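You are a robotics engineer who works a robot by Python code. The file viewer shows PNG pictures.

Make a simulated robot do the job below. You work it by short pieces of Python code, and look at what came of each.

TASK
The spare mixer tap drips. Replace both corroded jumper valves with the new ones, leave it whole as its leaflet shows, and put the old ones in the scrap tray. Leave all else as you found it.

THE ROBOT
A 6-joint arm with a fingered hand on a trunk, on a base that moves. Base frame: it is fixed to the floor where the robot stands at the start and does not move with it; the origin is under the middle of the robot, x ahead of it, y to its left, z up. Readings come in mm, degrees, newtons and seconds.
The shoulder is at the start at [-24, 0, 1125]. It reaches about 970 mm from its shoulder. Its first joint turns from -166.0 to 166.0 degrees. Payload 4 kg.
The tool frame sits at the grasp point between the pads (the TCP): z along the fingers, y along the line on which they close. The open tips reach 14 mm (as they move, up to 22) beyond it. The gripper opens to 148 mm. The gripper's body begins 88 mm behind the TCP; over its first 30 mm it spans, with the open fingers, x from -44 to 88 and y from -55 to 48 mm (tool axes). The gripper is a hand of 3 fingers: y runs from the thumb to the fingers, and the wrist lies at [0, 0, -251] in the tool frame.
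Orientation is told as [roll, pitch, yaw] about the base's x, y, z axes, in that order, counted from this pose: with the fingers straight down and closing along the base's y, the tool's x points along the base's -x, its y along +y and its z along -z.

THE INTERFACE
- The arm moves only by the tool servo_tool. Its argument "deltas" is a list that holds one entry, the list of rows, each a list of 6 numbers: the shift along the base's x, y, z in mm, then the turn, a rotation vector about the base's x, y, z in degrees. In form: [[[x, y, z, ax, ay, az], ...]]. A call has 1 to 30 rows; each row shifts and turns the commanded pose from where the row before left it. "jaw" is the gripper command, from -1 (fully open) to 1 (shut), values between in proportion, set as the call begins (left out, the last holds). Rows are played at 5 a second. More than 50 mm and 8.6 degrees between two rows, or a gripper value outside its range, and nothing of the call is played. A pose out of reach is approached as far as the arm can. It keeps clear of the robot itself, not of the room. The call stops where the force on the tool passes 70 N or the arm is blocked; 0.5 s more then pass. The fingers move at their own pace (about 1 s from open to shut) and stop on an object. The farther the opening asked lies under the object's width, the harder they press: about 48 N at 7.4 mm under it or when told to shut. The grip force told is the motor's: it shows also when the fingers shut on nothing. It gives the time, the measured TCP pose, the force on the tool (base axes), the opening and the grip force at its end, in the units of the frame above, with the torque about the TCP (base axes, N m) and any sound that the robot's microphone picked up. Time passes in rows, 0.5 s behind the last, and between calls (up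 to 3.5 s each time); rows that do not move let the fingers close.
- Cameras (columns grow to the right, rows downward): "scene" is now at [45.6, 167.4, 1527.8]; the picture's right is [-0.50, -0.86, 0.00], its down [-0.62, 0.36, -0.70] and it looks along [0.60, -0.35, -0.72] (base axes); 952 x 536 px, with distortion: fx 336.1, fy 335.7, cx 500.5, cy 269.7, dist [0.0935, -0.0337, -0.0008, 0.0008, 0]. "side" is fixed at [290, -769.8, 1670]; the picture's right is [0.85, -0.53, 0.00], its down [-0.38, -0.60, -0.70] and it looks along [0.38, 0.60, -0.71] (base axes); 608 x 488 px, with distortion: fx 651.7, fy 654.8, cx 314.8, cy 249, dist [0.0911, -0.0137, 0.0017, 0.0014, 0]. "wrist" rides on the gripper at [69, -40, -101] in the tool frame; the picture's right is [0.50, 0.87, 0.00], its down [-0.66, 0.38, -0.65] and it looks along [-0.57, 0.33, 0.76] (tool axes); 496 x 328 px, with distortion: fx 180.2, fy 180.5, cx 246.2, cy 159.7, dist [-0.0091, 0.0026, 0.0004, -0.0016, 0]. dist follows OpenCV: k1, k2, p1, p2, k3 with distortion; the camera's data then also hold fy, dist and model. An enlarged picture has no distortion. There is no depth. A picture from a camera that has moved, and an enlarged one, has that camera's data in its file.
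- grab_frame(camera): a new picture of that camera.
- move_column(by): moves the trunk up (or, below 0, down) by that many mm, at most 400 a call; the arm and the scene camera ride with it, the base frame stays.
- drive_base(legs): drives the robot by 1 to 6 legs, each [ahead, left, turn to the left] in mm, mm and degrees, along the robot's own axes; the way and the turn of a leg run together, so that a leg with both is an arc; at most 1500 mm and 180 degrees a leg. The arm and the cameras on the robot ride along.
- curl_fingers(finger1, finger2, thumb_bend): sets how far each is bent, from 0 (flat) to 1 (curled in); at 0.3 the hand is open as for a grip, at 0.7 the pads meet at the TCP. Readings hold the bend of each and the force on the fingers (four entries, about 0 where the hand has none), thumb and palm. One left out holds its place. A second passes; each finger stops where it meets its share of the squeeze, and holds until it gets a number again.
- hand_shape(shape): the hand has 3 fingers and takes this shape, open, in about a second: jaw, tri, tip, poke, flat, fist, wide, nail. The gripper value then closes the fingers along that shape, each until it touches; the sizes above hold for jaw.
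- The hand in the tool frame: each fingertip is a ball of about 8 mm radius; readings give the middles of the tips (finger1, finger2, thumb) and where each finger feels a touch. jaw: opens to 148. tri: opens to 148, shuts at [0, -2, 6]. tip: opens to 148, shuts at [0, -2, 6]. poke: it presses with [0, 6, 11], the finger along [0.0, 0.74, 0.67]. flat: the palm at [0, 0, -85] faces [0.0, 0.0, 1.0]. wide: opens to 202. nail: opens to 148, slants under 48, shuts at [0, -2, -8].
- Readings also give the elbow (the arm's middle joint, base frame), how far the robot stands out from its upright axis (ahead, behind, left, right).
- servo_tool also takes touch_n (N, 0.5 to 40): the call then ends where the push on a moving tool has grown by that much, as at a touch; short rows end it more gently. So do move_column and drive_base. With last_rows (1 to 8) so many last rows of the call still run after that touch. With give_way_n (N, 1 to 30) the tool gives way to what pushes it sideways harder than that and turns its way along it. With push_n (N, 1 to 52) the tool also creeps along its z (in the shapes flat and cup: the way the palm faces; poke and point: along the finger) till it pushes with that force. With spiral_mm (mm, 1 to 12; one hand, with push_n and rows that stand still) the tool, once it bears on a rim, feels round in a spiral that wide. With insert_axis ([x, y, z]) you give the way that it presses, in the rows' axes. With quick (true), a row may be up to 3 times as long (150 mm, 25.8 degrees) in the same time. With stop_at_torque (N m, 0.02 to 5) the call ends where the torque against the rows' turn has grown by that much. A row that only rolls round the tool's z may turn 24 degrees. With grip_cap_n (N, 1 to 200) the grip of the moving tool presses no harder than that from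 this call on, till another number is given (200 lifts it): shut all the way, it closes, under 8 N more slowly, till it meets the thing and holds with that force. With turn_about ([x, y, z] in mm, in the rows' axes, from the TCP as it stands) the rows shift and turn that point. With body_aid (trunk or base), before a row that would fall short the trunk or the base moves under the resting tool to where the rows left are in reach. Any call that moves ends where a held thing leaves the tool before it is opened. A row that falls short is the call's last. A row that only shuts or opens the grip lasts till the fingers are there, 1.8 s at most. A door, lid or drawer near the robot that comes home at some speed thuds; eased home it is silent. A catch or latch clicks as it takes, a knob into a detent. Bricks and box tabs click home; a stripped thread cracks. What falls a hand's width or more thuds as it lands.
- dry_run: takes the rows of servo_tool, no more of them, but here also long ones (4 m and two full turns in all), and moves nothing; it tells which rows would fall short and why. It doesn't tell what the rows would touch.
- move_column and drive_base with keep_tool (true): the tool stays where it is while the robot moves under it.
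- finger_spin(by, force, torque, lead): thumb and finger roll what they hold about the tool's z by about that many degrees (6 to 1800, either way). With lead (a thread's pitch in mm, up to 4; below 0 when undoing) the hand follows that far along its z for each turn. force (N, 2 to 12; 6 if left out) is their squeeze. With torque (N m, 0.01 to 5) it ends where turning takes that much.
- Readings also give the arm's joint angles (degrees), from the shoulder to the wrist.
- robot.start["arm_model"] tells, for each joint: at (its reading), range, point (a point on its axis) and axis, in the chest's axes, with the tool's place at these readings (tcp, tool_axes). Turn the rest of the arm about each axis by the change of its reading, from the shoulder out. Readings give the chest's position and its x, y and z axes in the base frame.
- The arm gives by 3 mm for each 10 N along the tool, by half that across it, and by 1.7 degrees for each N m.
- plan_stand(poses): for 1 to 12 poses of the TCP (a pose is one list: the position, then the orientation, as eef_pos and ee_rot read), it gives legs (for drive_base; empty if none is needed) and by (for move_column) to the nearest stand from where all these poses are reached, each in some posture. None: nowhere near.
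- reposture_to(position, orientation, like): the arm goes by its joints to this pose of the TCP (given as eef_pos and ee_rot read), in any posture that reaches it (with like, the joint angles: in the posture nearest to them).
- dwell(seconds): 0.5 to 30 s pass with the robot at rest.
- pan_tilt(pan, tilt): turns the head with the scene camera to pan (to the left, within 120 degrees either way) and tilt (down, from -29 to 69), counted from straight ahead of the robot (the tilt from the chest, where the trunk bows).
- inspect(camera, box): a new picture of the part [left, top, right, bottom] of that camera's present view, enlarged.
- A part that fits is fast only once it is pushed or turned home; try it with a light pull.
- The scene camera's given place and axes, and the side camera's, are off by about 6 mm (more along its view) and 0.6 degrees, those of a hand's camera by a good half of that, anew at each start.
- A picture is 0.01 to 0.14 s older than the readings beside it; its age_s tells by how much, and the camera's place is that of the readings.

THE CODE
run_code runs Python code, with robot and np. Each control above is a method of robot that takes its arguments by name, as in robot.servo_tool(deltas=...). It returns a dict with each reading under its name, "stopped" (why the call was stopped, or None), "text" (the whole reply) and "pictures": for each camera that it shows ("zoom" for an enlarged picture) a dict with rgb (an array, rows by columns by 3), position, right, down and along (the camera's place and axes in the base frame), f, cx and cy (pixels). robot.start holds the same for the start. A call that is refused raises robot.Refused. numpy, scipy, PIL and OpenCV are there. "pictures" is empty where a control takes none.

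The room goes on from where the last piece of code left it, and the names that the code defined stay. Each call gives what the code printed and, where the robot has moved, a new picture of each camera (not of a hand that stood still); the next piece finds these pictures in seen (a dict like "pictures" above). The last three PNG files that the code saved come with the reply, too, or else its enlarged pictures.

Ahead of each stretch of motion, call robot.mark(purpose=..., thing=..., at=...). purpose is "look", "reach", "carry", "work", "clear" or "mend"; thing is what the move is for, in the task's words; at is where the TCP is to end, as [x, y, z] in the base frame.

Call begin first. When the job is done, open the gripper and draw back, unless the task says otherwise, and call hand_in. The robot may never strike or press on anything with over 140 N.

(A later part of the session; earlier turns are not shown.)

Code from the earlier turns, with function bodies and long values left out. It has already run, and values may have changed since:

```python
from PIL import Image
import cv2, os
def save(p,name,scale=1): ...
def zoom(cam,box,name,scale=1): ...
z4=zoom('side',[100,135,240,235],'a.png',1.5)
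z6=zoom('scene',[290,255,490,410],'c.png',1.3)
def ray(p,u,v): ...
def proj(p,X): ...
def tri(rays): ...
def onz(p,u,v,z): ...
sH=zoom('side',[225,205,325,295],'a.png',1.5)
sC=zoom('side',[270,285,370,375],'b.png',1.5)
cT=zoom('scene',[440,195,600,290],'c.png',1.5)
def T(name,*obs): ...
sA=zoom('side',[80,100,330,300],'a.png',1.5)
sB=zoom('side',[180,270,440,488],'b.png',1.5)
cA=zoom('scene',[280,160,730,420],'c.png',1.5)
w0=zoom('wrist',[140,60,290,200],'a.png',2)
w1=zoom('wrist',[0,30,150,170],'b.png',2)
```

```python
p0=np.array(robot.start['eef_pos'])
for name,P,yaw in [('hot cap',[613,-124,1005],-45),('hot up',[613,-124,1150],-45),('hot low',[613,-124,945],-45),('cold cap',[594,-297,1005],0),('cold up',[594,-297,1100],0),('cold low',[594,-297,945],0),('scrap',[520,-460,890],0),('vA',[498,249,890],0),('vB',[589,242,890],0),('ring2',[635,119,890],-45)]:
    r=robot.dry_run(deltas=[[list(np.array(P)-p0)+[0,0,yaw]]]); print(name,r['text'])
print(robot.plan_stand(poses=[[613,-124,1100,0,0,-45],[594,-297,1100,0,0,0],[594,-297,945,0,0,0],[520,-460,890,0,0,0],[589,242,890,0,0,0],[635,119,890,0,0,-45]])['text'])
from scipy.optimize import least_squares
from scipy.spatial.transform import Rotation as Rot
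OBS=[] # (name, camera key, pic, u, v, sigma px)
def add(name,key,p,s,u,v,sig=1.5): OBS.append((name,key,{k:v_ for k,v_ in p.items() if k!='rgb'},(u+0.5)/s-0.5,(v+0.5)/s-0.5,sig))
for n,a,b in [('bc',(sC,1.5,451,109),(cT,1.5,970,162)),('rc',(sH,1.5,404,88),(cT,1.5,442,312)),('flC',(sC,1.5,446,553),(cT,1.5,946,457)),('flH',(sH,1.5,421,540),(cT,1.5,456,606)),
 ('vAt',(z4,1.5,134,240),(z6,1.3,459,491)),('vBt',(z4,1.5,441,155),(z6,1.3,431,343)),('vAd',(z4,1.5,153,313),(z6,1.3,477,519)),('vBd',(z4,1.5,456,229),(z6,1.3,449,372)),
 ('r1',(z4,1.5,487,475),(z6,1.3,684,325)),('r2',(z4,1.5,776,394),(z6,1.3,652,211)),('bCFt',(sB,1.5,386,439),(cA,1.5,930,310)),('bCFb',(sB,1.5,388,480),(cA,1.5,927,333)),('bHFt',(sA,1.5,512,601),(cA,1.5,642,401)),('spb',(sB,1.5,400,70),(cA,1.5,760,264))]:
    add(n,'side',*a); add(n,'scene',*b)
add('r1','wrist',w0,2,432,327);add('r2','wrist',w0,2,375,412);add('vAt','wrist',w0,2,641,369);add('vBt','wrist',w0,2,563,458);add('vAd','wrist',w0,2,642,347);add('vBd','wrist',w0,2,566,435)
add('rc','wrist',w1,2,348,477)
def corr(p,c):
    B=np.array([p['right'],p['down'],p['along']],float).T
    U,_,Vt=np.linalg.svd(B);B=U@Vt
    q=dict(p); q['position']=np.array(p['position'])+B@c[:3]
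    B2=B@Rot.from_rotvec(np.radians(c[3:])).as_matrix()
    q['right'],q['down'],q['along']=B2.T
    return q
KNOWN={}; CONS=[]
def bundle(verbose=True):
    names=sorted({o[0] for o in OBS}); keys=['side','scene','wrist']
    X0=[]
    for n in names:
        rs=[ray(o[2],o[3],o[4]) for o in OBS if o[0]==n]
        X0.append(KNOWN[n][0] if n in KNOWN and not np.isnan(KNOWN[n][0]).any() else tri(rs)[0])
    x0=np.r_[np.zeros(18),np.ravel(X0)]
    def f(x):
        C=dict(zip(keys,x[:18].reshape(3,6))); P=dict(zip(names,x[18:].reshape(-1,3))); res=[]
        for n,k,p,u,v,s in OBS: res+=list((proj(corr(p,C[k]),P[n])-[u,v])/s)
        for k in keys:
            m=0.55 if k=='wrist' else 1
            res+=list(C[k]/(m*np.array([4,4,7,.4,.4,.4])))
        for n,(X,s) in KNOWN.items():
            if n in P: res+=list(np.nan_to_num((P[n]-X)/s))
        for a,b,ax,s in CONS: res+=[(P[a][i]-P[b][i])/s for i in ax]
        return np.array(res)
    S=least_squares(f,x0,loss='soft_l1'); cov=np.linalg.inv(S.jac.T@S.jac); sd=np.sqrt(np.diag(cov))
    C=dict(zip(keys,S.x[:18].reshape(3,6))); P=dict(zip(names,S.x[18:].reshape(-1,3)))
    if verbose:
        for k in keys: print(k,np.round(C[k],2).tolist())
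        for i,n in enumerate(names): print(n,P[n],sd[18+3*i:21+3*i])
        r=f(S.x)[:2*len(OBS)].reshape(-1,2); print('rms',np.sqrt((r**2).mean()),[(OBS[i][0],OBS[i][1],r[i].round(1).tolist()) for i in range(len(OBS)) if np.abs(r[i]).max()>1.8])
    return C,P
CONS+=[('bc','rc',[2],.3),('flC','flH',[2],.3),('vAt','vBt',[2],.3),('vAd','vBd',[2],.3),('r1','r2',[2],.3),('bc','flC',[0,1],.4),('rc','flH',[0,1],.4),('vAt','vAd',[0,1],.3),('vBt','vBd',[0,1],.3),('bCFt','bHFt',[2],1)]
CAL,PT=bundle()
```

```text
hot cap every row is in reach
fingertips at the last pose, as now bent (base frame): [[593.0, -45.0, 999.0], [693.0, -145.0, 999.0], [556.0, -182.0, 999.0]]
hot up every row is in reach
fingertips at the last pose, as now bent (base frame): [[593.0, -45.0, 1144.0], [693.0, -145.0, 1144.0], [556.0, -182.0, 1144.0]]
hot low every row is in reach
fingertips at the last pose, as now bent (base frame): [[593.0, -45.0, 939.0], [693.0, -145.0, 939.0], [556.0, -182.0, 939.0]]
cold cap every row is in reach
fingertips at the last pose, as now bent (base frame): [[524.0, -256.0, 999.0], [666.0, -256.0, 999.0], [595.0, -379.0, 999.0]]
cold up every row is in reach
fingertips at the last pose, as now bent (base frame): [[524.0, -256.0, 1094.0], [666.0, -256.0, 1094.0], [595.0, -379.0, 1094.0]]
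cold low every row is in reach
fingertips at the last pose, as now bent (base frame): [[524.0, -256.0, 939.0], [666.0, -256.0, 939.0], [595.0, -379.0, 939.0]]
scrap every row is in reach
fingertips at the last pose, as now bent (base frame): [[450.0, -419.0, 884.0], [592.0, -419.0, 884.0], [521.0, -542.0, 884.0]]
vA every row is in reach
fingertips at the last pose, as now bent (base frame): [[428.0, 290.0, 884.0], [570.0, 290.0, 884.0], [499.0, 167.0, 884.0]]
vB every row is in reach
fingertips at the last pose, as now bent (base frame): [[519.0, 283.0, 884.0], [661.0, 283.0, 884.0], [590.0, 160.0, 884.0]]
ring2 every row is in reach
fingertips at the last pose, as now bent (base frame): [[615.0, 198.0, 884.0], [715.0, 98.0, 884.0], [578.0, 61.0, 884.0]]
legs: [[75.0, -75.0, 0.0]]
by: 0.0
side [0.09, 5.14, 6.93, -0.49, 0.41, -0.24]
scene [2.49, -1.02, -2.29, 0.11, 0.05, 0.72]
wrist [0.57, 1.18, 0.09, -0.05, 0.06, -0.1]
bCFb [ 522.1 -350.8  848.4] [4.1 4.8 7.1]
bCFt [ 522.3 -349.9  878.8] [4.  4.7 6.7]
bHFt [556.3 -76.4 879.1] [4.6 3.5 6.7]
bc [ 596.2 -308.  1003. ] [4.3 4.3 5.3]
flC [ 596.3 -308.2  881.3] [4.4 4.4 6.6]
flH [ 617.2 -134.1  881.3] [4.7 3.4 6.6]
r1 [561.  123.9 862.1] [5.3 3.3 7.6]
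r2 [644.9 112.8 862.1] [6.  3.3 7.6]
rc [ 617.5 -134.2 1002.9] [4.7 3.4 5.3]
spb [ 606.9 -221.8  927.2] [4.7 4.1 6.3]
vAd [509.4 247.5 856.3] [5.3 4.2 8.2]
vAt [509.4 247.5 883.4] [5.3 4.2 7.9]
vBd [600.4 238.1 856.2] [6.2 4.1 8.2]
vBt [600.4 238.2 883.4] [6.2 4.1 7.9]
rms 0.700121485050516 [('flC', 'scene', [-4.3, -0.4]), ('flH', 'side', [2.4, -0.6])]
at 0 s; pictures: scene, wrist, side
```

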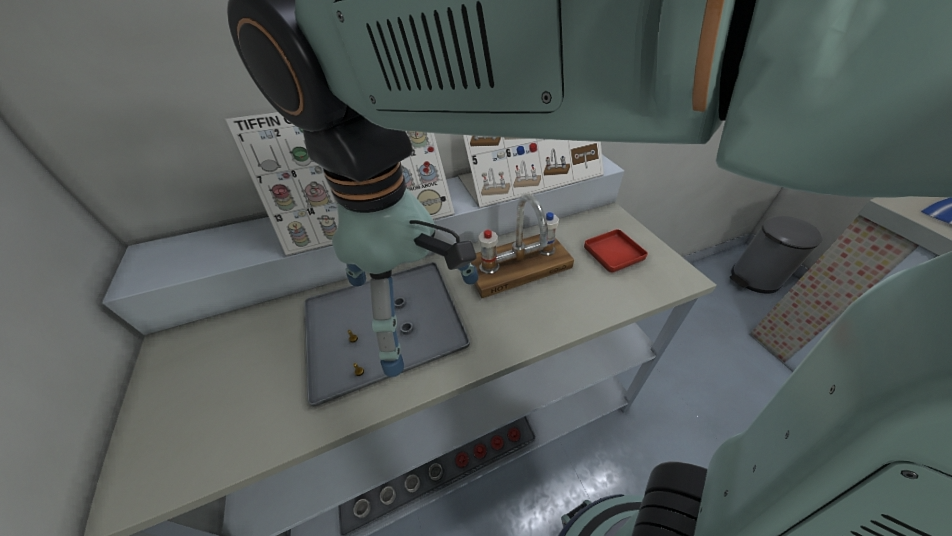

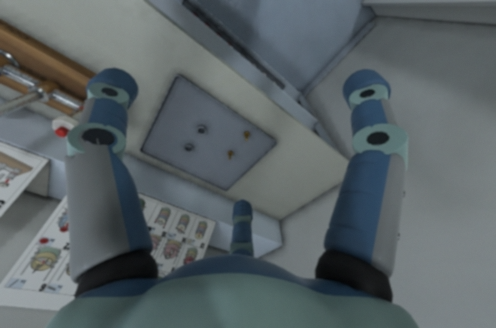

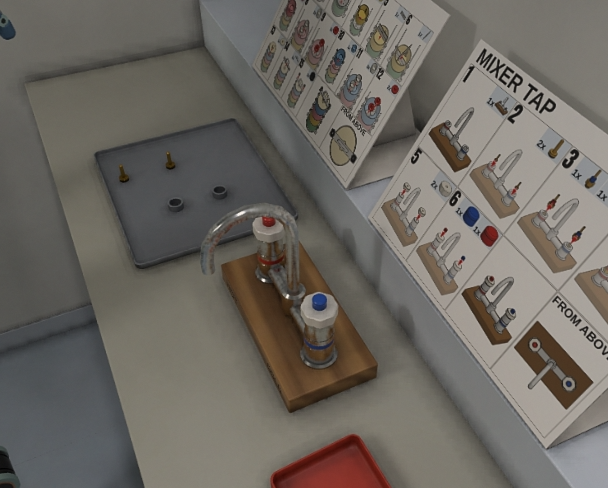

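```python
zb=zoom('scene',[330,340,760,536],'a.png',1.3)
zs=zoom('side',[0,300,200,488],'b.png',1)
sc=corr(zb,CAL['scene'])
print(zb['rgb'].shape)
import copy
for z in (0,100,200,300):
    print(z,[onz(sc,u,v,z).round() for u,v in [(0,536),(300,536),(500,536)]])
```

```text
(537, 952, 3)
0 [array([460., 617.,   0.]), array([224., 220.,   0.]), array([ 67., -44.,   0.])]
100 [array([433., 587., 100.]), array([212., 216., 100.]), array([ 65., -30., 100.])]
200 [array([406., 558., 200.]), array([200., 213., 200.]), array([ 64., -16., 200.])]
300 [array([379., 528., 300.]), array([188., 209., 300.]), array([ 62.,  -3., 300.])]
at 0 s; pictures: a.png, b.png
```

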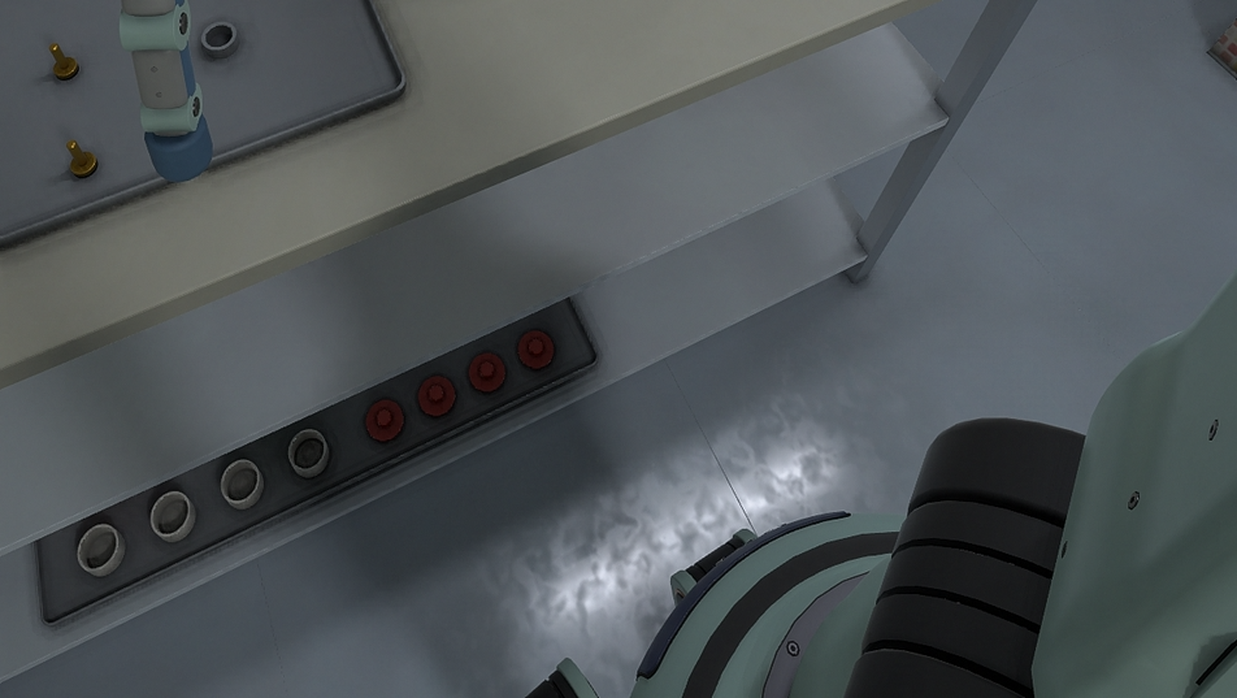

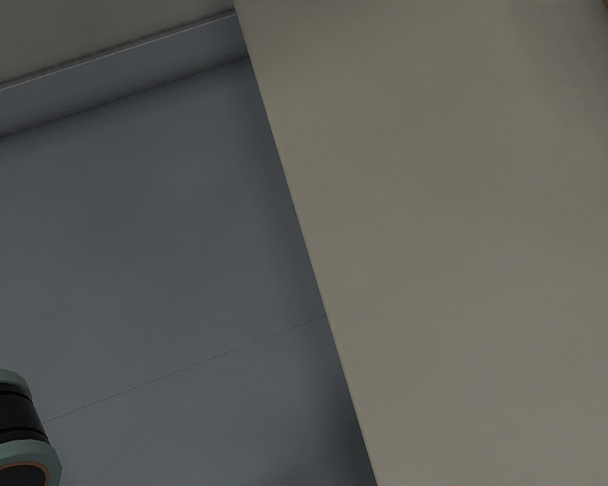

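```python
LAST={}
def show(r,extra=()):
    LAST.update(r)
    print('t',r['time'],'pos',r['eef_pos'],'rot',r['ee_rot'],'F',r['ft_force'],'T',r['ft_torque'],'open',r['opening'],'grip',r['finger_force'],'stop',r['stopped'])
    for k in extra: print('  ',k,r.get(k))
    return r
def jawv(op): return float(np.clip(1-2*op/148.,-1,1))
def Rof(rpy): return Rot.from_euler('xyz',rpy,degrees=True)
def toolR(rpy): return Rof(rpy).as_matrix()@np.diag([-1.,1,-1])
def tips(r=None):
    r=r or LAST
    return np.array(r['eef_pos'])+np.array(r['fingertips'])@toolR(r['ee_rot']).T
def rows_path(wps,yaw=None,step=40,blend=40,start=None,rot0=None,rspan=(0,1),ease=True):
    p=np.array(LAST['eef_pos'] if start is None else start,float)
    pts=[p]+[np.array(w,float) for w in wps]
    dense=[pts[0]]
    for i in range(1,len(pts)-1):
        a,b,c=pts[i-1],pts[i],pts[i+1]
        la,lc=np.linalg.norm(b-a),np.linalg.norm(c-b)
        A=b+(a-b)/la*min(blend,la*0.5); C=b+(c-b)/lc*min(blend,lc*0.5)
        for t in np.linspace(0,1,15): dense.append((1-t)**2*A+2*t*(1-t)*b+t*t*C)
    dense.append(pts[-1]); dense=np.array(dense)
    s=np.r_[0,np.cumsum(np.linalg.norm(np.diff(dense,axis=0),axis=1))]; L=s[-1]
    rot0=np.array(LAST['ee_rot'] if rot0 is None else rot0,float)
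    dy=0 if yaw is None else (yaw-rot0[2]+180)%360-180
    def prof(n):
        w=np.ones(n)
        if ease and n>=4: w[0]=.5;w[-1]=.35;w[-2]=.7
        return np.r_[0,np.cumsum(w)]/w.sum()
    for n in range(1,31):
        u=prof(n); ur=np.clip((u-rspan[0])/(rspan[1]-rspan[0]),0,1)
        if np.diff(u).max()*L<=step and np.diff(ur).max()*abs(dy)<=8.3: break
    P=np.array([np.interp(u*L,s,dense[:,k]) for k in range(3)]).T
    rows=np.zeros((n,6)); rows[:,:3]=np.diff(P,axis=0); rows[:,5]=np.diff(ur)*dy
    return rows
def go(wps,yaw=None,op=None,step=40,blend=40,rspan=(0,1),ease=True,**kw):
    rows=rows_path(wps,yaw,step,blend,rspan=rspan,ease=ease)
    if op is not None: kw['jaw']=jawv(op)
    return show(robot.servo_tool(deltas=[rows.tolist()],**kw))
robot.mark(purpose='reach',thing='red cap of the hot side',at=[617,-134,1060])
r=show(robot.drive_base(legs=[[75,-70,0]]),['robot x, y, heading','joint angles'])
r=show(robot.hand_shape(shape='tip'),['fingertips','bend'])
r=go([[590,-100,1170],[615,-130,1065]],yaw=-95,op=44,blend=80)
print(r['text'])
print(r['pictures'].keys())
```

```text
t 1.6 pos [393.3, 65.6, 1219.5] rot [0.0, 0.0, 0.0] F [0.7, -0.7, 0.7] T [0.0, -0.05, -0.01] open 148.1 grip 0.1 stop None
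   robot x, y, heading [74.2, -68.4, 0.0]
   joint angles [-24.8, -9.5, 0.0, 103.8, -3.2, 78.8, -64.8]
t 2.5 pos [393.0, 65.7, 1219.5] rot [0.0, 0.0, 0.0] F [0.8, -0.2, -0.3] T [0.03, -0.03, -0.01] open 148.1 grip 0.1 stop None
   fingertips [[70.7, 41.0, 5.4], [-70.5, 41.1, 6.5], [-0.1, -81.8, 5.7]]
   bend [0.3, 0.3, 0.3]
t 5.7 pos [615.0, -131.7, 1065.5] rot [0.1, -0.1, -95.0] F [0.0, 0.4, 0.5] T [-0.03, 0.02, 0.01] open 43.7 grip 0.1 stop None
time: 5.7
eef_pos: [615.0, -131.7, 1065.5]
ee_rot: [0.1, -0.1, -95.0]
ft_force: [0.0, 0.4, 0.5]
ft_torque: [-0.03, 0.02, 0.01]
opening: 43.7
finger_force: 0.1
shape: tip
bend: [0.58, 0.58, 0.58]
finger forces: [0.1, 0.0, 0.1, 0.0, 0.1, 0.0]
fingertips: [[26.0, 14.3, 6.5], [-26.0, 16.1, 6.0], [-0.5, -29.8, 5.9]]
joint angles: [6.4, 25.4, 0.0, 80.6, 0.9, 66.5, -1.8]
elbow: [287.1, -89.4, 1419.6]
joints allow a turn about the tool's z of: [170.0, -170.0]
trunk travel left (down, up): [-275.0, 42.0]
robot x, y, heading: [74.4, -68.6, 0.0]
stands out: [589.0, 278.0, 360.0, 260.0]
chest position: [19.6, -70.2, 1128.4]
chest axes: [[0.9912, 0.0, -0.1321], [0.0, 1.0, 0.0], [0.1321, 0.0, 0.9912]]
head pan, tilt: [-30.2, 45.7]
dict_keys([])
at 6 s; pictures: scene, wrist, side
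```

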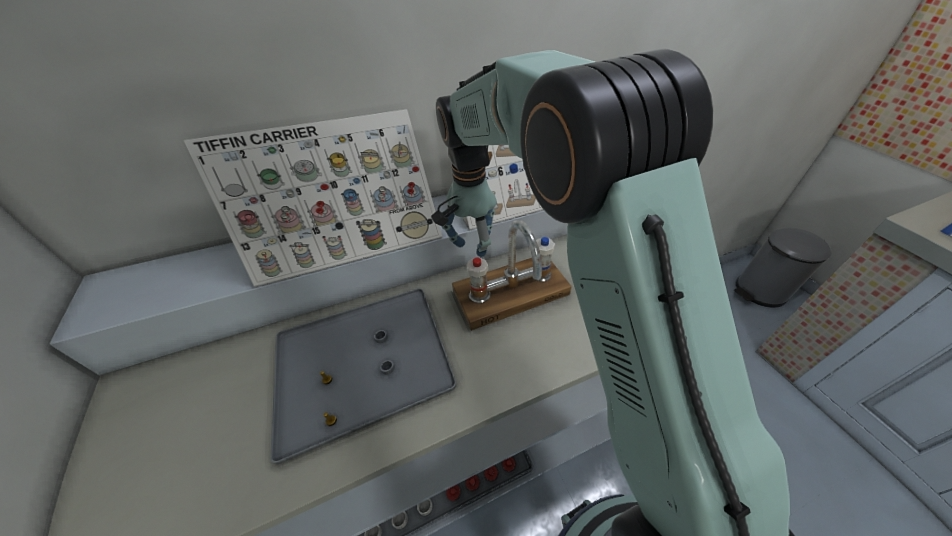

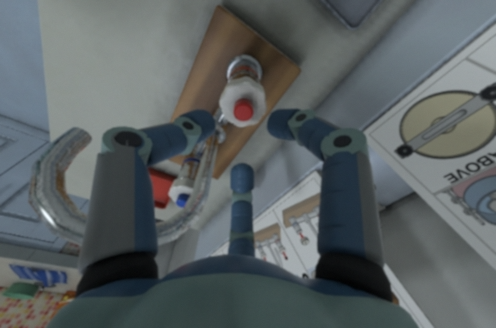

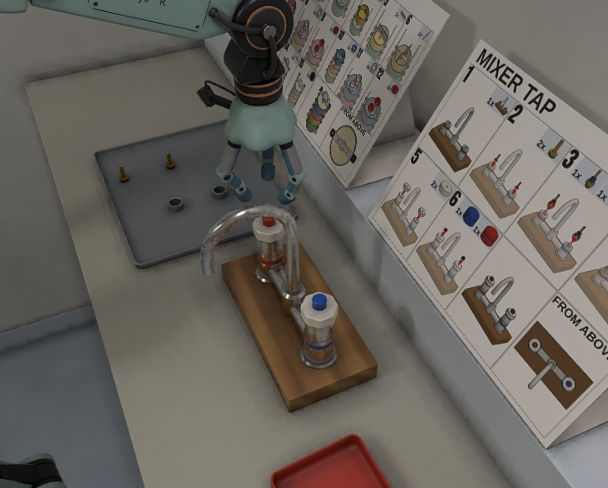

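```python
def marks(z,pts,name,scale=1.5,key=None,rad=None):
    im=Image.fromarray(z['rgb']).resize((int(z['rgb'].shape[1]*scale),int(z['rgb'].shape[0]*scale)),Image.LANCZOS)
    a=np.array(im); q=corr(z,CAL[key]) if key else z
    for i,X in enumerate(pts):
        u,v=(proj(q,X)+.5)*scale-.5
        cv2.drawMarker(a,(int(round(u)),int(round(v))),(0,255,0),cv2.MARKER_CROSS,9,1)
        if rad:
            d=(np.array(X)-q['position'])@q['along']; cv2.circle(a,(int(round(u)),int(round(v))),int(round(rad*q['f']/d*scale)),(255,255,0),1,cv2.LINE_AA)
    Image.fromarray(a).save(name)
tp=tips(); print(tp)
s1=zoom('side',[205,140,325,245],'a.png',1.5); marks(s1,list(tp),'a.png',1.5,'side',8)
c1=zoom('scene',[410,195,580,300],'b.png',1.5); marks(c1,list(tp),'b.png',1.5,'scene',8)
w3=zoom('wrist',[150,0,340,210],'c.png',2.5); marks(w3,list(tp),'c.png',2.5,'wrist',8)
print({k:v for k,v in w3.items() if k!='rgb'})
print(np.array(LAST['eef_pos'])+toolR(LAST['ee_rot'])@[69,-40,-101])
```

```text
[[ 631.5 -107.1 1059. ]
 [ 628.8 -159.  1059.6]
 [ 585.3 -129.6 1059.5]]
{'position': array([ 580.6,  -58.7, 1164.9]), 'right': array([ 0.9,  0.4, -0. ]), 'down': array([ 0.3, -0.7,  0.7]), 'along': array([ 0.3, -0.6, -0.8]), 'f': 276.4, 'cx': 249.1, 'cy': 246.8, 'age_s': 0.124}
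[ 581.   -59.3 1166.3]
at 6 s; pictures: a.png, b.png, c.png
```

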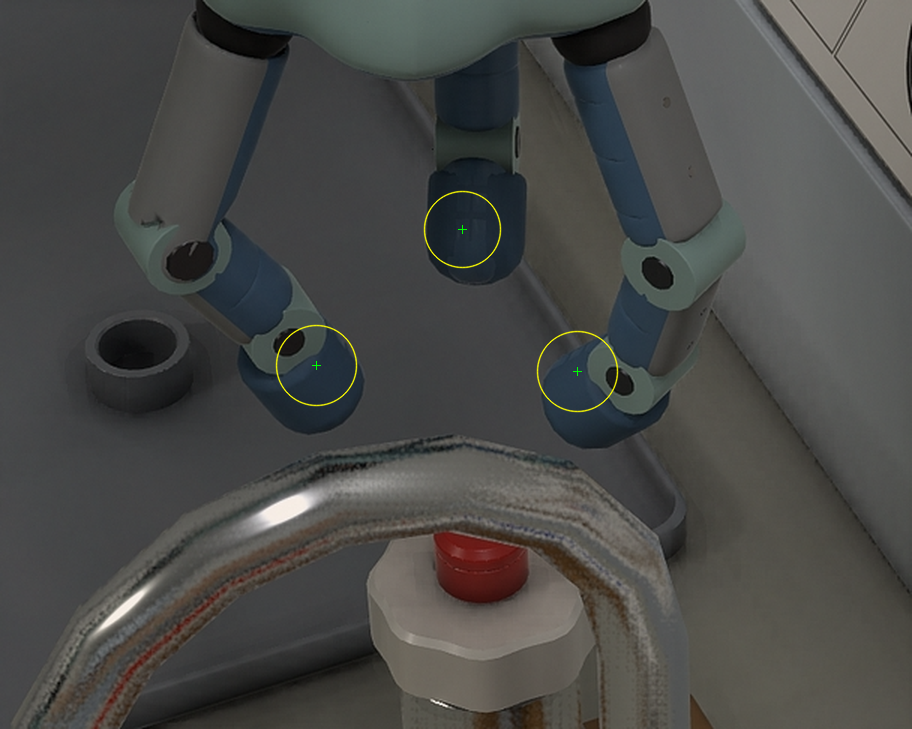

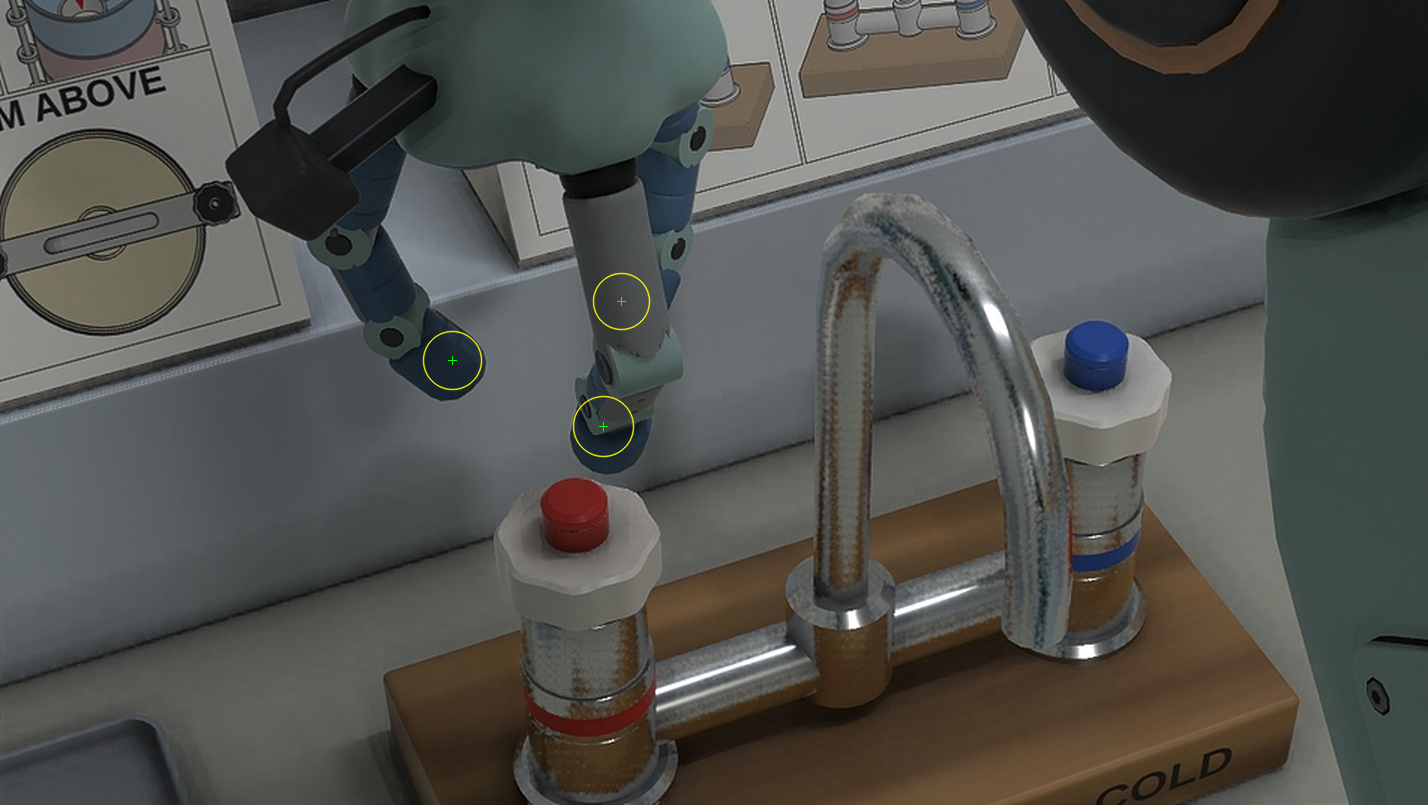

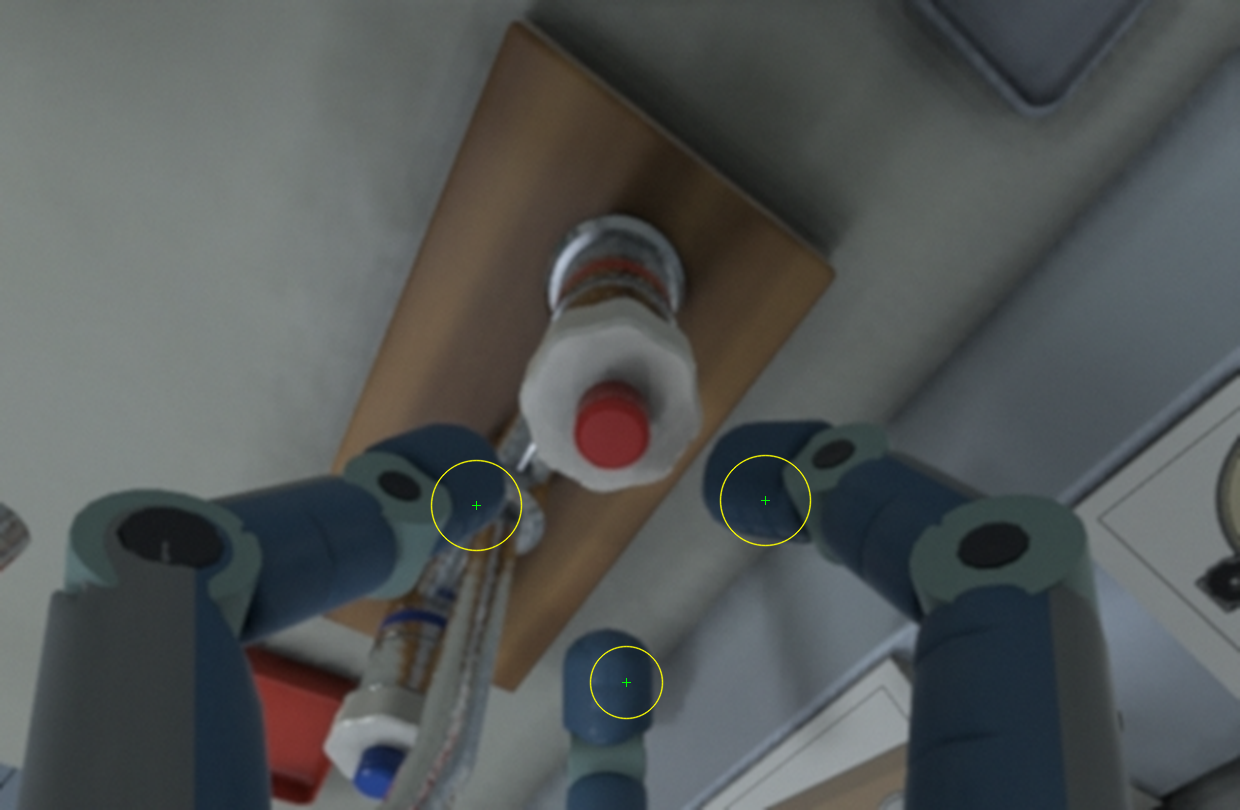

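```python
Rt=toolR(LAST['ee_rot']); P0=np.array(LAST['eef_pos'])
for n,a in [('f1a',30),('f2a',150),('tha',270)]:
    KNOWN[n]=(P0+Rt@[32*np.cos(np.radians(a)),32*np.sin(np.radians(a)),6],np.array([1.2,1.2,1.5]))
add('tha','side',s1,1.5,312,385,2);add('f1a','side',s1,1.5,477,238,2);add('f2a','side',s1,1.5,594,398,2)
add('f1a','scene',c1,1.5,447,363,2);add('tha','scene',c1,1.5,608,435,2)
add('tha','wrist',w3,2.5,445,480,1.5);add('f1a','wrist',w3,2.5,762,478,1.5);add('f2a','wrist',w3,2.5,608,675,1.5)
add('rc','wrist',w3,2.5,612,433,1);add('rc','scene',c1,1.5,574,499,1.5);add('bc','scene',c1,1.5,1096,339,1.5);add('flH','wrist',w3,2.5,616,282,1.5)
add('bHFt','wrist',w3,2.5,517,23,1.5); add('flH','scene',c1,1.5,596,768,2); add('bCFt','scene',c1,1.5,1298,699,2); add('spb','scene',c1,1.5,841,587,3)
OBS[:]=[o for o in OBS if not (o[0]=='flC' and o[1]=='scene')]
add('flC','scene',cT,1.5,943,455,4)
CAL,PT=bundle()
c2=zoom('scene',[290,305,430,440],'a.png',1.5)
```

```text
side [-0.29, 2.21, 8.55, -0.43, 0.26, -0.23]
scene [1.64, -0.78, -5.43, 0.18, 0.01, 0.77]
wrist [4.0, 3.85, -0.86, -0.04, -0.05, -0.05]
bCFb [ 521.  -347.4  852.6] [1.6 1.9 2.8]
bCFt [ 521.1 -347.   883.8] [1.4 1.6 1.9]
bHFt [554.7 -74.  884. ] [1.1 1.1 2. ]
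bc [ 594.9 -304.9 1006.8] [1.  1.2 1.2]
f1a [ 633.3 -104.6 1059. ] [0.8 0.8 1. ]
f2a [ 628.5 -161.1 1059.3] [0.8 0.9 1. ]
flC [ 595.  -305.   885.7] [1.1 1.3 1.7]
flH [ 615.2 -131.2  885.7] [1.  0.8 1.7]
r1 [559.2 126.2 866.7] [1.4 1.5 2.1]
r2 [642.9 115.2 866.7] [1.6 1.5 2.1]
rc [ 615.6 -131.3 1006.8] [0.9 0.8 1.2]
spb [ 605.5 -218.9  931.6] [1.3 1.3 2. ]
tha [ 582.4 -128.3 1059.7] [0.8 0.8 1. ]
vAd [507.5 249.5 861.2] [1.7 1.9 2.4]
vAt [507.5 249.5 888.2] [1.7 1.9 2.3]
vBd [598.3 240.1 861.1] [1.8 1.9 2.4]
vBt [598.3 240.2 888.2] [1.8 1.9 2.3]
rms 0.47148755516276547 [('rc', 'side', [-2.2, 0.3]), ('flH', 'wrist', [0.1, 2.0])]
at 6 s; pictures: a.png
```

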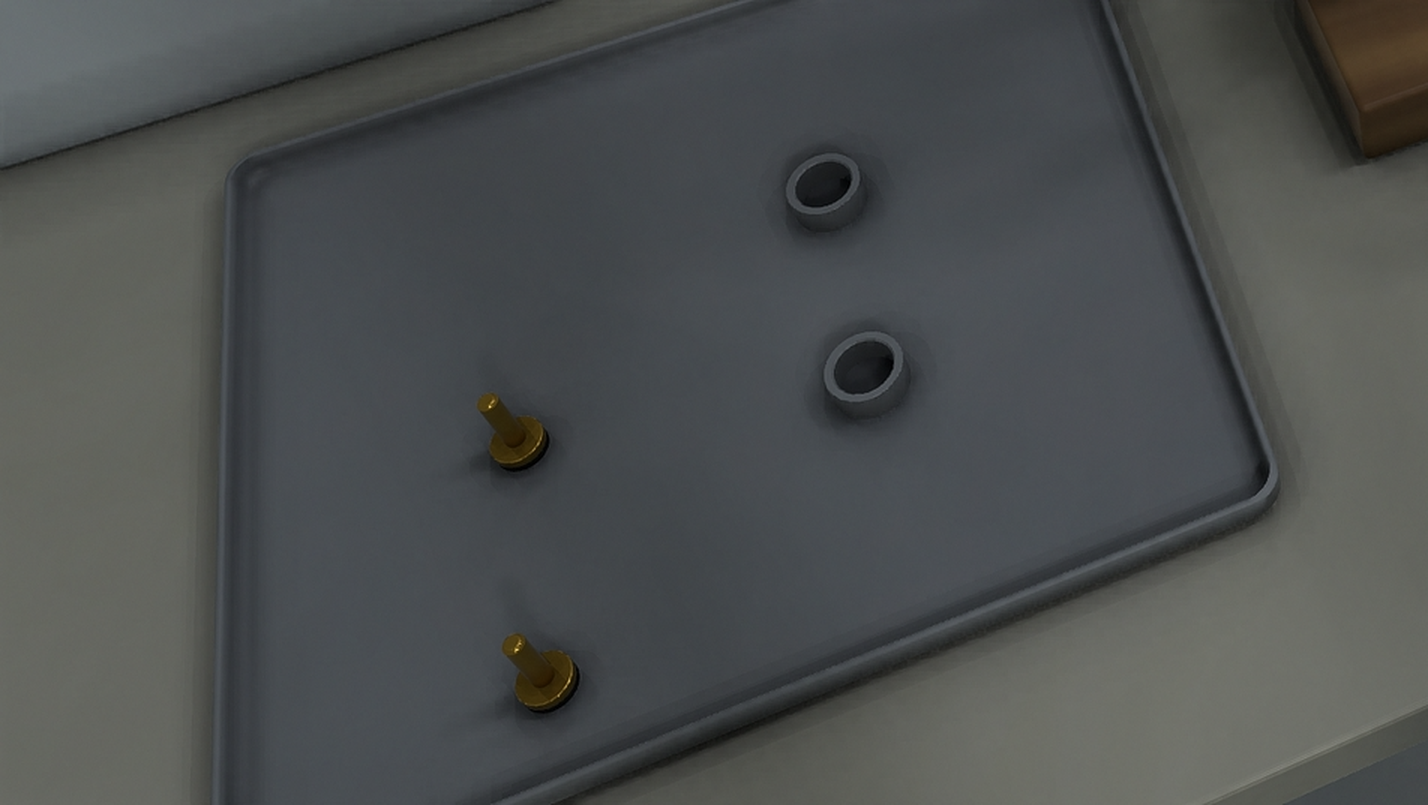

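```python
def px(u,s): return (u+.5)/s-.5
def meas(z,key,axis,u,v,rad,s=1.5):
    # height at which the pixel's ray meets the near side of a cylinder
    o,d=ray(corr(z,CAL[key]),px(u,s),px(v,s))
    a=d[:2]@d[:2]; oc=o[:2]-axis[:2]; b=2*oc@d[:2]; c=oc@oc-rad**2
    t=(-b-np.sqrt(max(b*b-4*a*c,0)))/(2*a); return o[2]+t*d[2]
def wid(z,key,X,npx,s=1.5):
    q=corr(z,CAL[key]); return npx/s/q['f']*((np.array(X)-q['position'])@q['along'])
ax=PT['bc']
for n,w,zz in [('cap',123,1002),('handle',307,988),('shroud',234,960),('body',246,935),('flange',305,886)]: print(n,wid(sC,'side',[ax[0],ax[1],zz],w))
for n,u,v,rad in [('cap bottom',451,210,9.9),('cap top edge',451,163,9.9),('handle top',458,291,25),('handle bot',458,352,25),('shroud bot',450,459,19.7),('body top',450,465,21),('band',450,497,21),('band',450,524,21),('flange bot',448,680,27)]: print(n,meas(sC,'side',ax,u,v,rad))
print('valve disc',wid(z4,'side',PT['vAd'],64),'stem',wid(z4,'side',PT['vAt'],24),'ring',wid(z4,'side',PT['r1'],101),wid(z4,'side',PT['r1'],79))
print('valve bot',meas(z4,'side',PT['vAd'],157,349,9),'disc top',meas(z4,'side',PT['vAd'],155,332,9.3),'ring bot',meas(z4,'side',PT['r1'],492,541,14),'ring top',meas(z4,'side',PT['r1'],489,508,14))
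q=corr(sA,CAL['side']);q2=corr(cA,CAL['scene'])
for n,a,b in [('trayFL',(55,195),(124,752)),('trayBL',(560,68),(106,434)),('trayBR',(790,415),(497,320)),('trayFR',(210,600),(604,568)),('spout tip',(465,622),(836,262)),('spout top',(640,400),(797,125))]:
    print(n,tri([ray(q,a[0]/1.5,a[1]/1.5),ray(q2,b[0]/1.5,b[1]/1.5)]))
q=corr(sB,CAL['side'])
print(tri([ray(q,610/1.5,553/1.5),ray(q2,965/1.5,252/1.5)]))
for u,v in [(965,252),(1045,333),(1153,288),(1066,217)]: print(onz(q2,u/1.5,v/1.5,874))
```

```text
cap 19.76472524248469
handle 49.90697903155448
shroud 38.91717241384954
body 41.73642148840021
flange 53.74754002922777
cap bottom 993.5855998038808
cap top edge 1005.4030543990109
handle top 991.8653712927322
handle bot 976.0557208370386
shroud bot 940.1343041060073
body top 940.2350048103273
band 931.2728093206281
band 923.6091365216753
flange bot 886.3195428913594
valve disc 18.66511438018696 stem 6.891315173814126 ring 28.111917532498303 21.988529555122437
valve bot 855.1088523934374 disc top 861.6166501619364 ring bot 854.8069212048291 ring top 866.9943573918417
trayFL (array([486.1, 348.6, 860.2]), [1.0372361298070012, 1.0372361298071102])
trayBL (array([776.1, 313.2, 859.2]), [0.22028024039577015, 0.22028024039573055])
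trayBR (array([731.8, -16.7, 862.6]), [1.9601412905703048, 1.960141290570304])
trayFR (array([445.5,  18.4, 862.4]), [0.26221084754997137, 0.26221084755006185])
spout tip (array([ 486.5, -203.7, 1029.3]), [0.08121836720958597, 0.08121836720956314])
spout top (array([ 557.2, -211.2, 1105.1]), [2.667514311311626, 2.667514311311735])
(array([ 572.1, -431.8,  873.5]), [0.09581024578494551, 0.09581024578488216])
[ 571.5 -431.3  874. ]
[ 451.7 -419.4  874. ]
[ 443.6 -544.5  874. ]
[ 560.4 -550.6  874. ]
at 6 s; pictures: none, as the robot has not moved
```

```python
def rel(rows,**kw):
    rows=np.atleast_2d(np.array(rows,float))
    if rows.shape[1]==3: rows=np.c_[rows,np.zeros((len(rows),3))]
    if 'op' in kw: kw['jaw']=jawv(kw.pop('op'))
    return show(robot.servo_tool(deltas=[rows.tolist()],**kw))
robot.mark(purpose='reach',thing='red cap of the hot side',at=[616,-131,1008])
r=rel([[0.5,0,-20],[0.4,0,-20],[0,0,-10]],op=28)
r=rel([[0,0,-2]]*2+[[0,0,-1]]*7,touch_n=2.5)
print(r['text'])
s=zoom('side',[220,170,320,260],'a.png',1.5); c=zoom('scene',[410,215,570,305],'b.png',1.5); w=zoom('wrist',[180,100,310,220],'c.png',2)
```

```text
t 6.7 pos [615.0, -130.5, 1015.6] rot [0.1, -0.1, -94.9] F [2.3, -0.9, -0.2] T [-0.01, -0.01, -0.01] open 27.5 grip 0.1 stop None
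t 8.9 pos [616.2, -131.4, 1007.9] rot [0.1, -0.1, -94.9] F [-1.0, -0.4, 0.2] T [-0.01, -0.04, -0.03] open 29.4 grip 0.0 stop stopped in row 8: the force on the tool changed by as much as was asked; the commanded pose now lies on the row's line, as far along as the tool got
time: 8.9
eef_pos: [616.2, -131.4, 1007.9]
ee_rot: [0.1, -0.1, -94.9]
ft_force: [-1.0, -0.4, 0.2]
ft_torque: [-0.01, -0.04, -0.03]
opening: 29.4
finger_force: 0.0
shape: tip
bend: [0.62, 0.62, 0.62]
finger forces: [0.1, 0.6, 0.0, 0.0, 0.1, 0.0]
fingertips: [[18.8, 11.1, 5.9], [-19.0, 10.8, 5.6], [0.3, -22.0, 6.4]]
touch: [-, [-18.9, 11.1, 14.4], -]
joint angles: [6.4, 28.8, 0.0, 84.6, 0.9, 59.0, -1.9]
elbow: [300.5, -95.5, 1406.1]
joints allow a turn about the tool's z of: [170.0, -170.0]
trunk travel left (down, up): [-275.0, 42.0]
robot x, y, heading: [74.4, -68.6, 0.0]
stands out: [590.0, 278.0, 360.0, 260.0]
chest position: [19.7, -70.3, 1128.4]
chest axes: [[0.9912, 0.0, -0.1322], [0.0, 1.0, 0.0], [0.1322, 0.0, 0.9912]]
head pan, tilt: [-30.2, 45.7]
stopped in row 8: the force on the tool changed by as much as was asked; the commanded pose now lies on the row's line, as far along as the tool got
at 9 s; pictures: scene, wrist, side, a.png, b.png, c.png
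```

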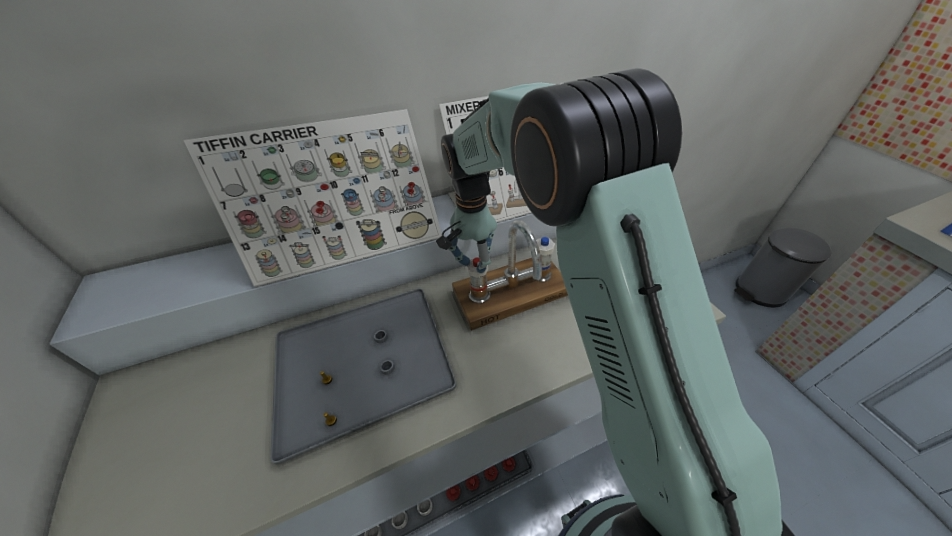

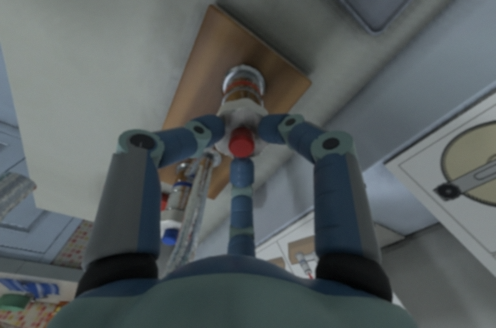

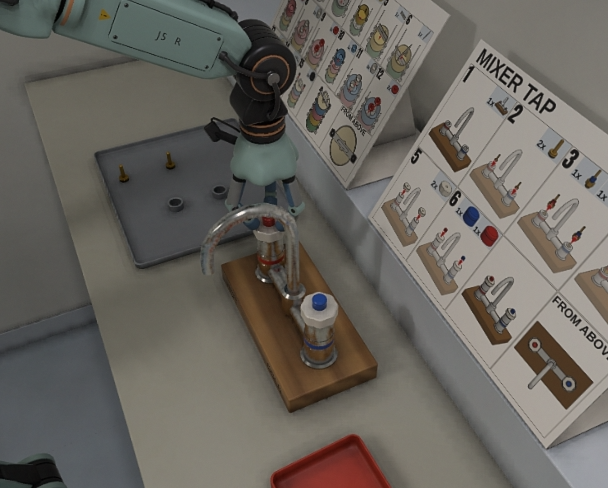

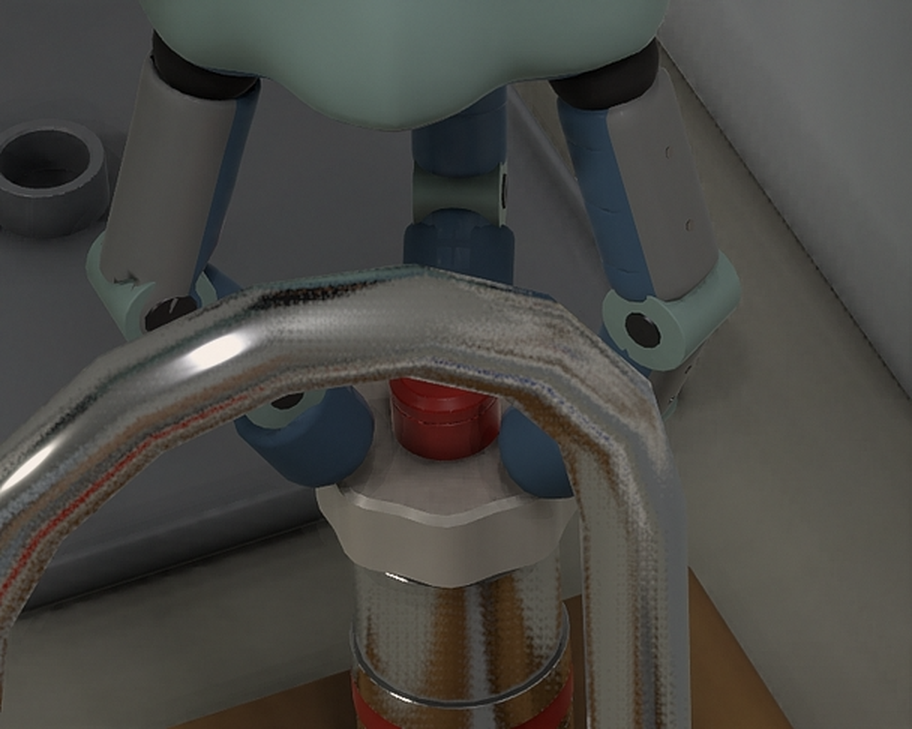

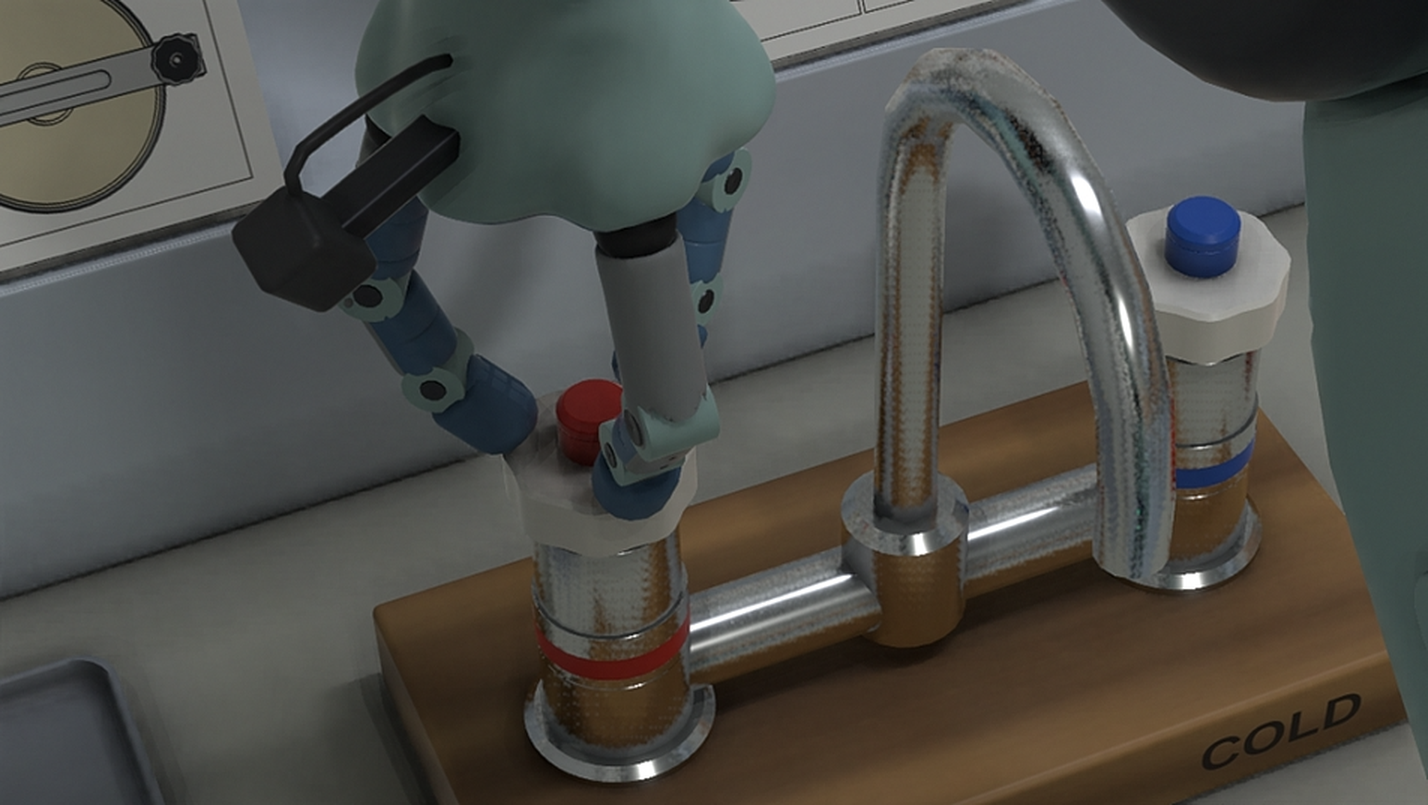

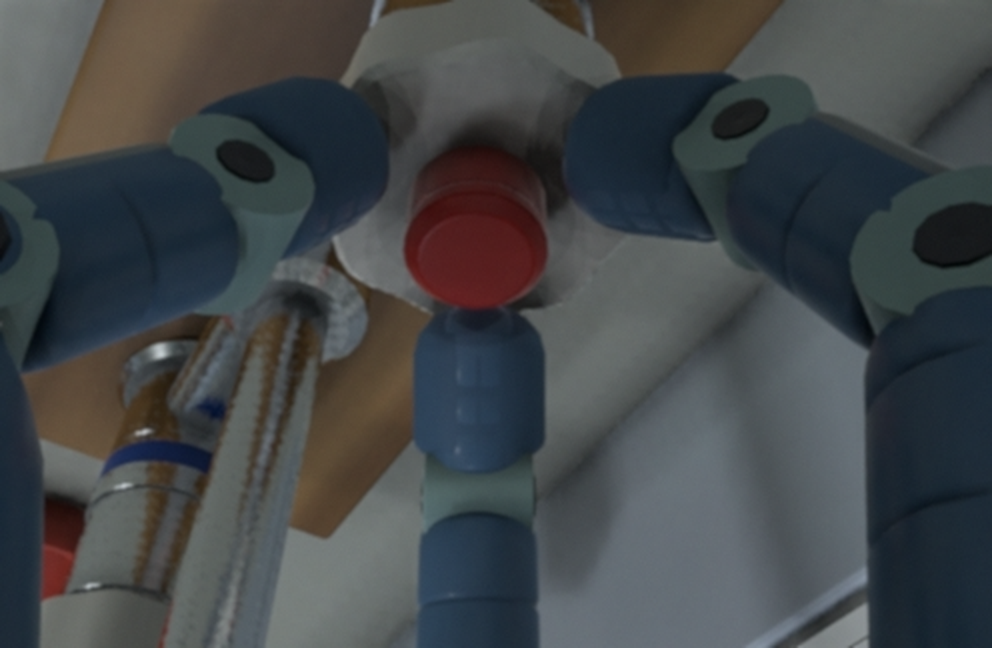

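```python
FK=['fingertips','finger forces','touch']
robot.mark(purpose='work',thing='red cap of the hot side',at=[616,-131,1010])
r=rel([[0,0,0.8],[0,0,0],[0,0,0],[0,0,0]],jaw=1,grip_cap_n=10)
for k in FK: print(k,r.get(k))
r=show(robot.finger_spin(by=-180,force=10,torque=0.5,lead=-1.0)); print(r['text'])
s=zoom('side',[220,170,320,260],'a.png',1.5); c=zoom('scene',[410,215,570,305],'b.png',1.5); w=zoom('wrist',[180,100,310,220],'c.png',2)
```

```text
t 10.3 pos [615.8, -131.2, 1008.1] rot [0.1, 0.0, -94.9] F [-0.6, 0.6, 0.1] T [-0.02, 0.01, -0.03] open 16.6 grip 7.3 stop None
fingertips [[12.8, 8.3, 5.2], [-14.5, 7.5, 6.4], [0.3, -14.8, 4.9]]
finger forces [6.2, 6.3, 0.1, 0.1, 6.3, 0.0]
touch [[7.8, 5.3, 5.2], [-10.0, 4.6, 5.2], [0.2, -9.9, 5.2]]
t 32.1 pos [613.6, -131.4, 1008.7] rot [-0.1, -0.3, -95.1] F [0.6, 0.3, 0.2] T [-0.02, -0.01, -0.02] open 26.5 grip 0.0 stop None
time: 32.1
eef_pos: [613.6, -131.4, 1008.7]
ee_rot: [-0.1, -0.3, -95.1]
ft_force: [0.6, 0.3, 0.2]
mean force: [-0.26, -0.19, -0.39]
ft_torque: [-0.02, -0.01, -0.02]
opening: 26.5
finger_force: 0.0
shape: tip
bend: [0.64, 0.64, 0.63]
finger forces: [0.0, 0.1, 0.1, 0.0, 0.1, 0.0]
fingertips: [[16.8, 10.0, 5.0], [-17.9, 8.1, 4.7], [0.0, -21.1, 6.0]]
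joint angles: [6.2, 28.7, 0.0, 84.7, 0.6, 59.2, -1.4]
elbow: [303.0, -94.7, 1408.6]
trunk travel left (down, up): [-275.0, 42.0]
robot x, y, heading: [74.4, -68.6, 0.0]
stands out: [590.0, 278.0, 360.0, 260.0]
chest position: [19.8, -70.3, 1128.4]
chest axes: [[0.9912, 0.0, -0.1322], [0.0, 1.0, 0.0], [0.1322, 0.0, 0.9912]]
head pan, tilt: [-30.2, 45.7]
fingers rolled: -180.0
strokes: 3
at 32 s; pictures: scene, wrist, side, a.png, b.png, c.png
```

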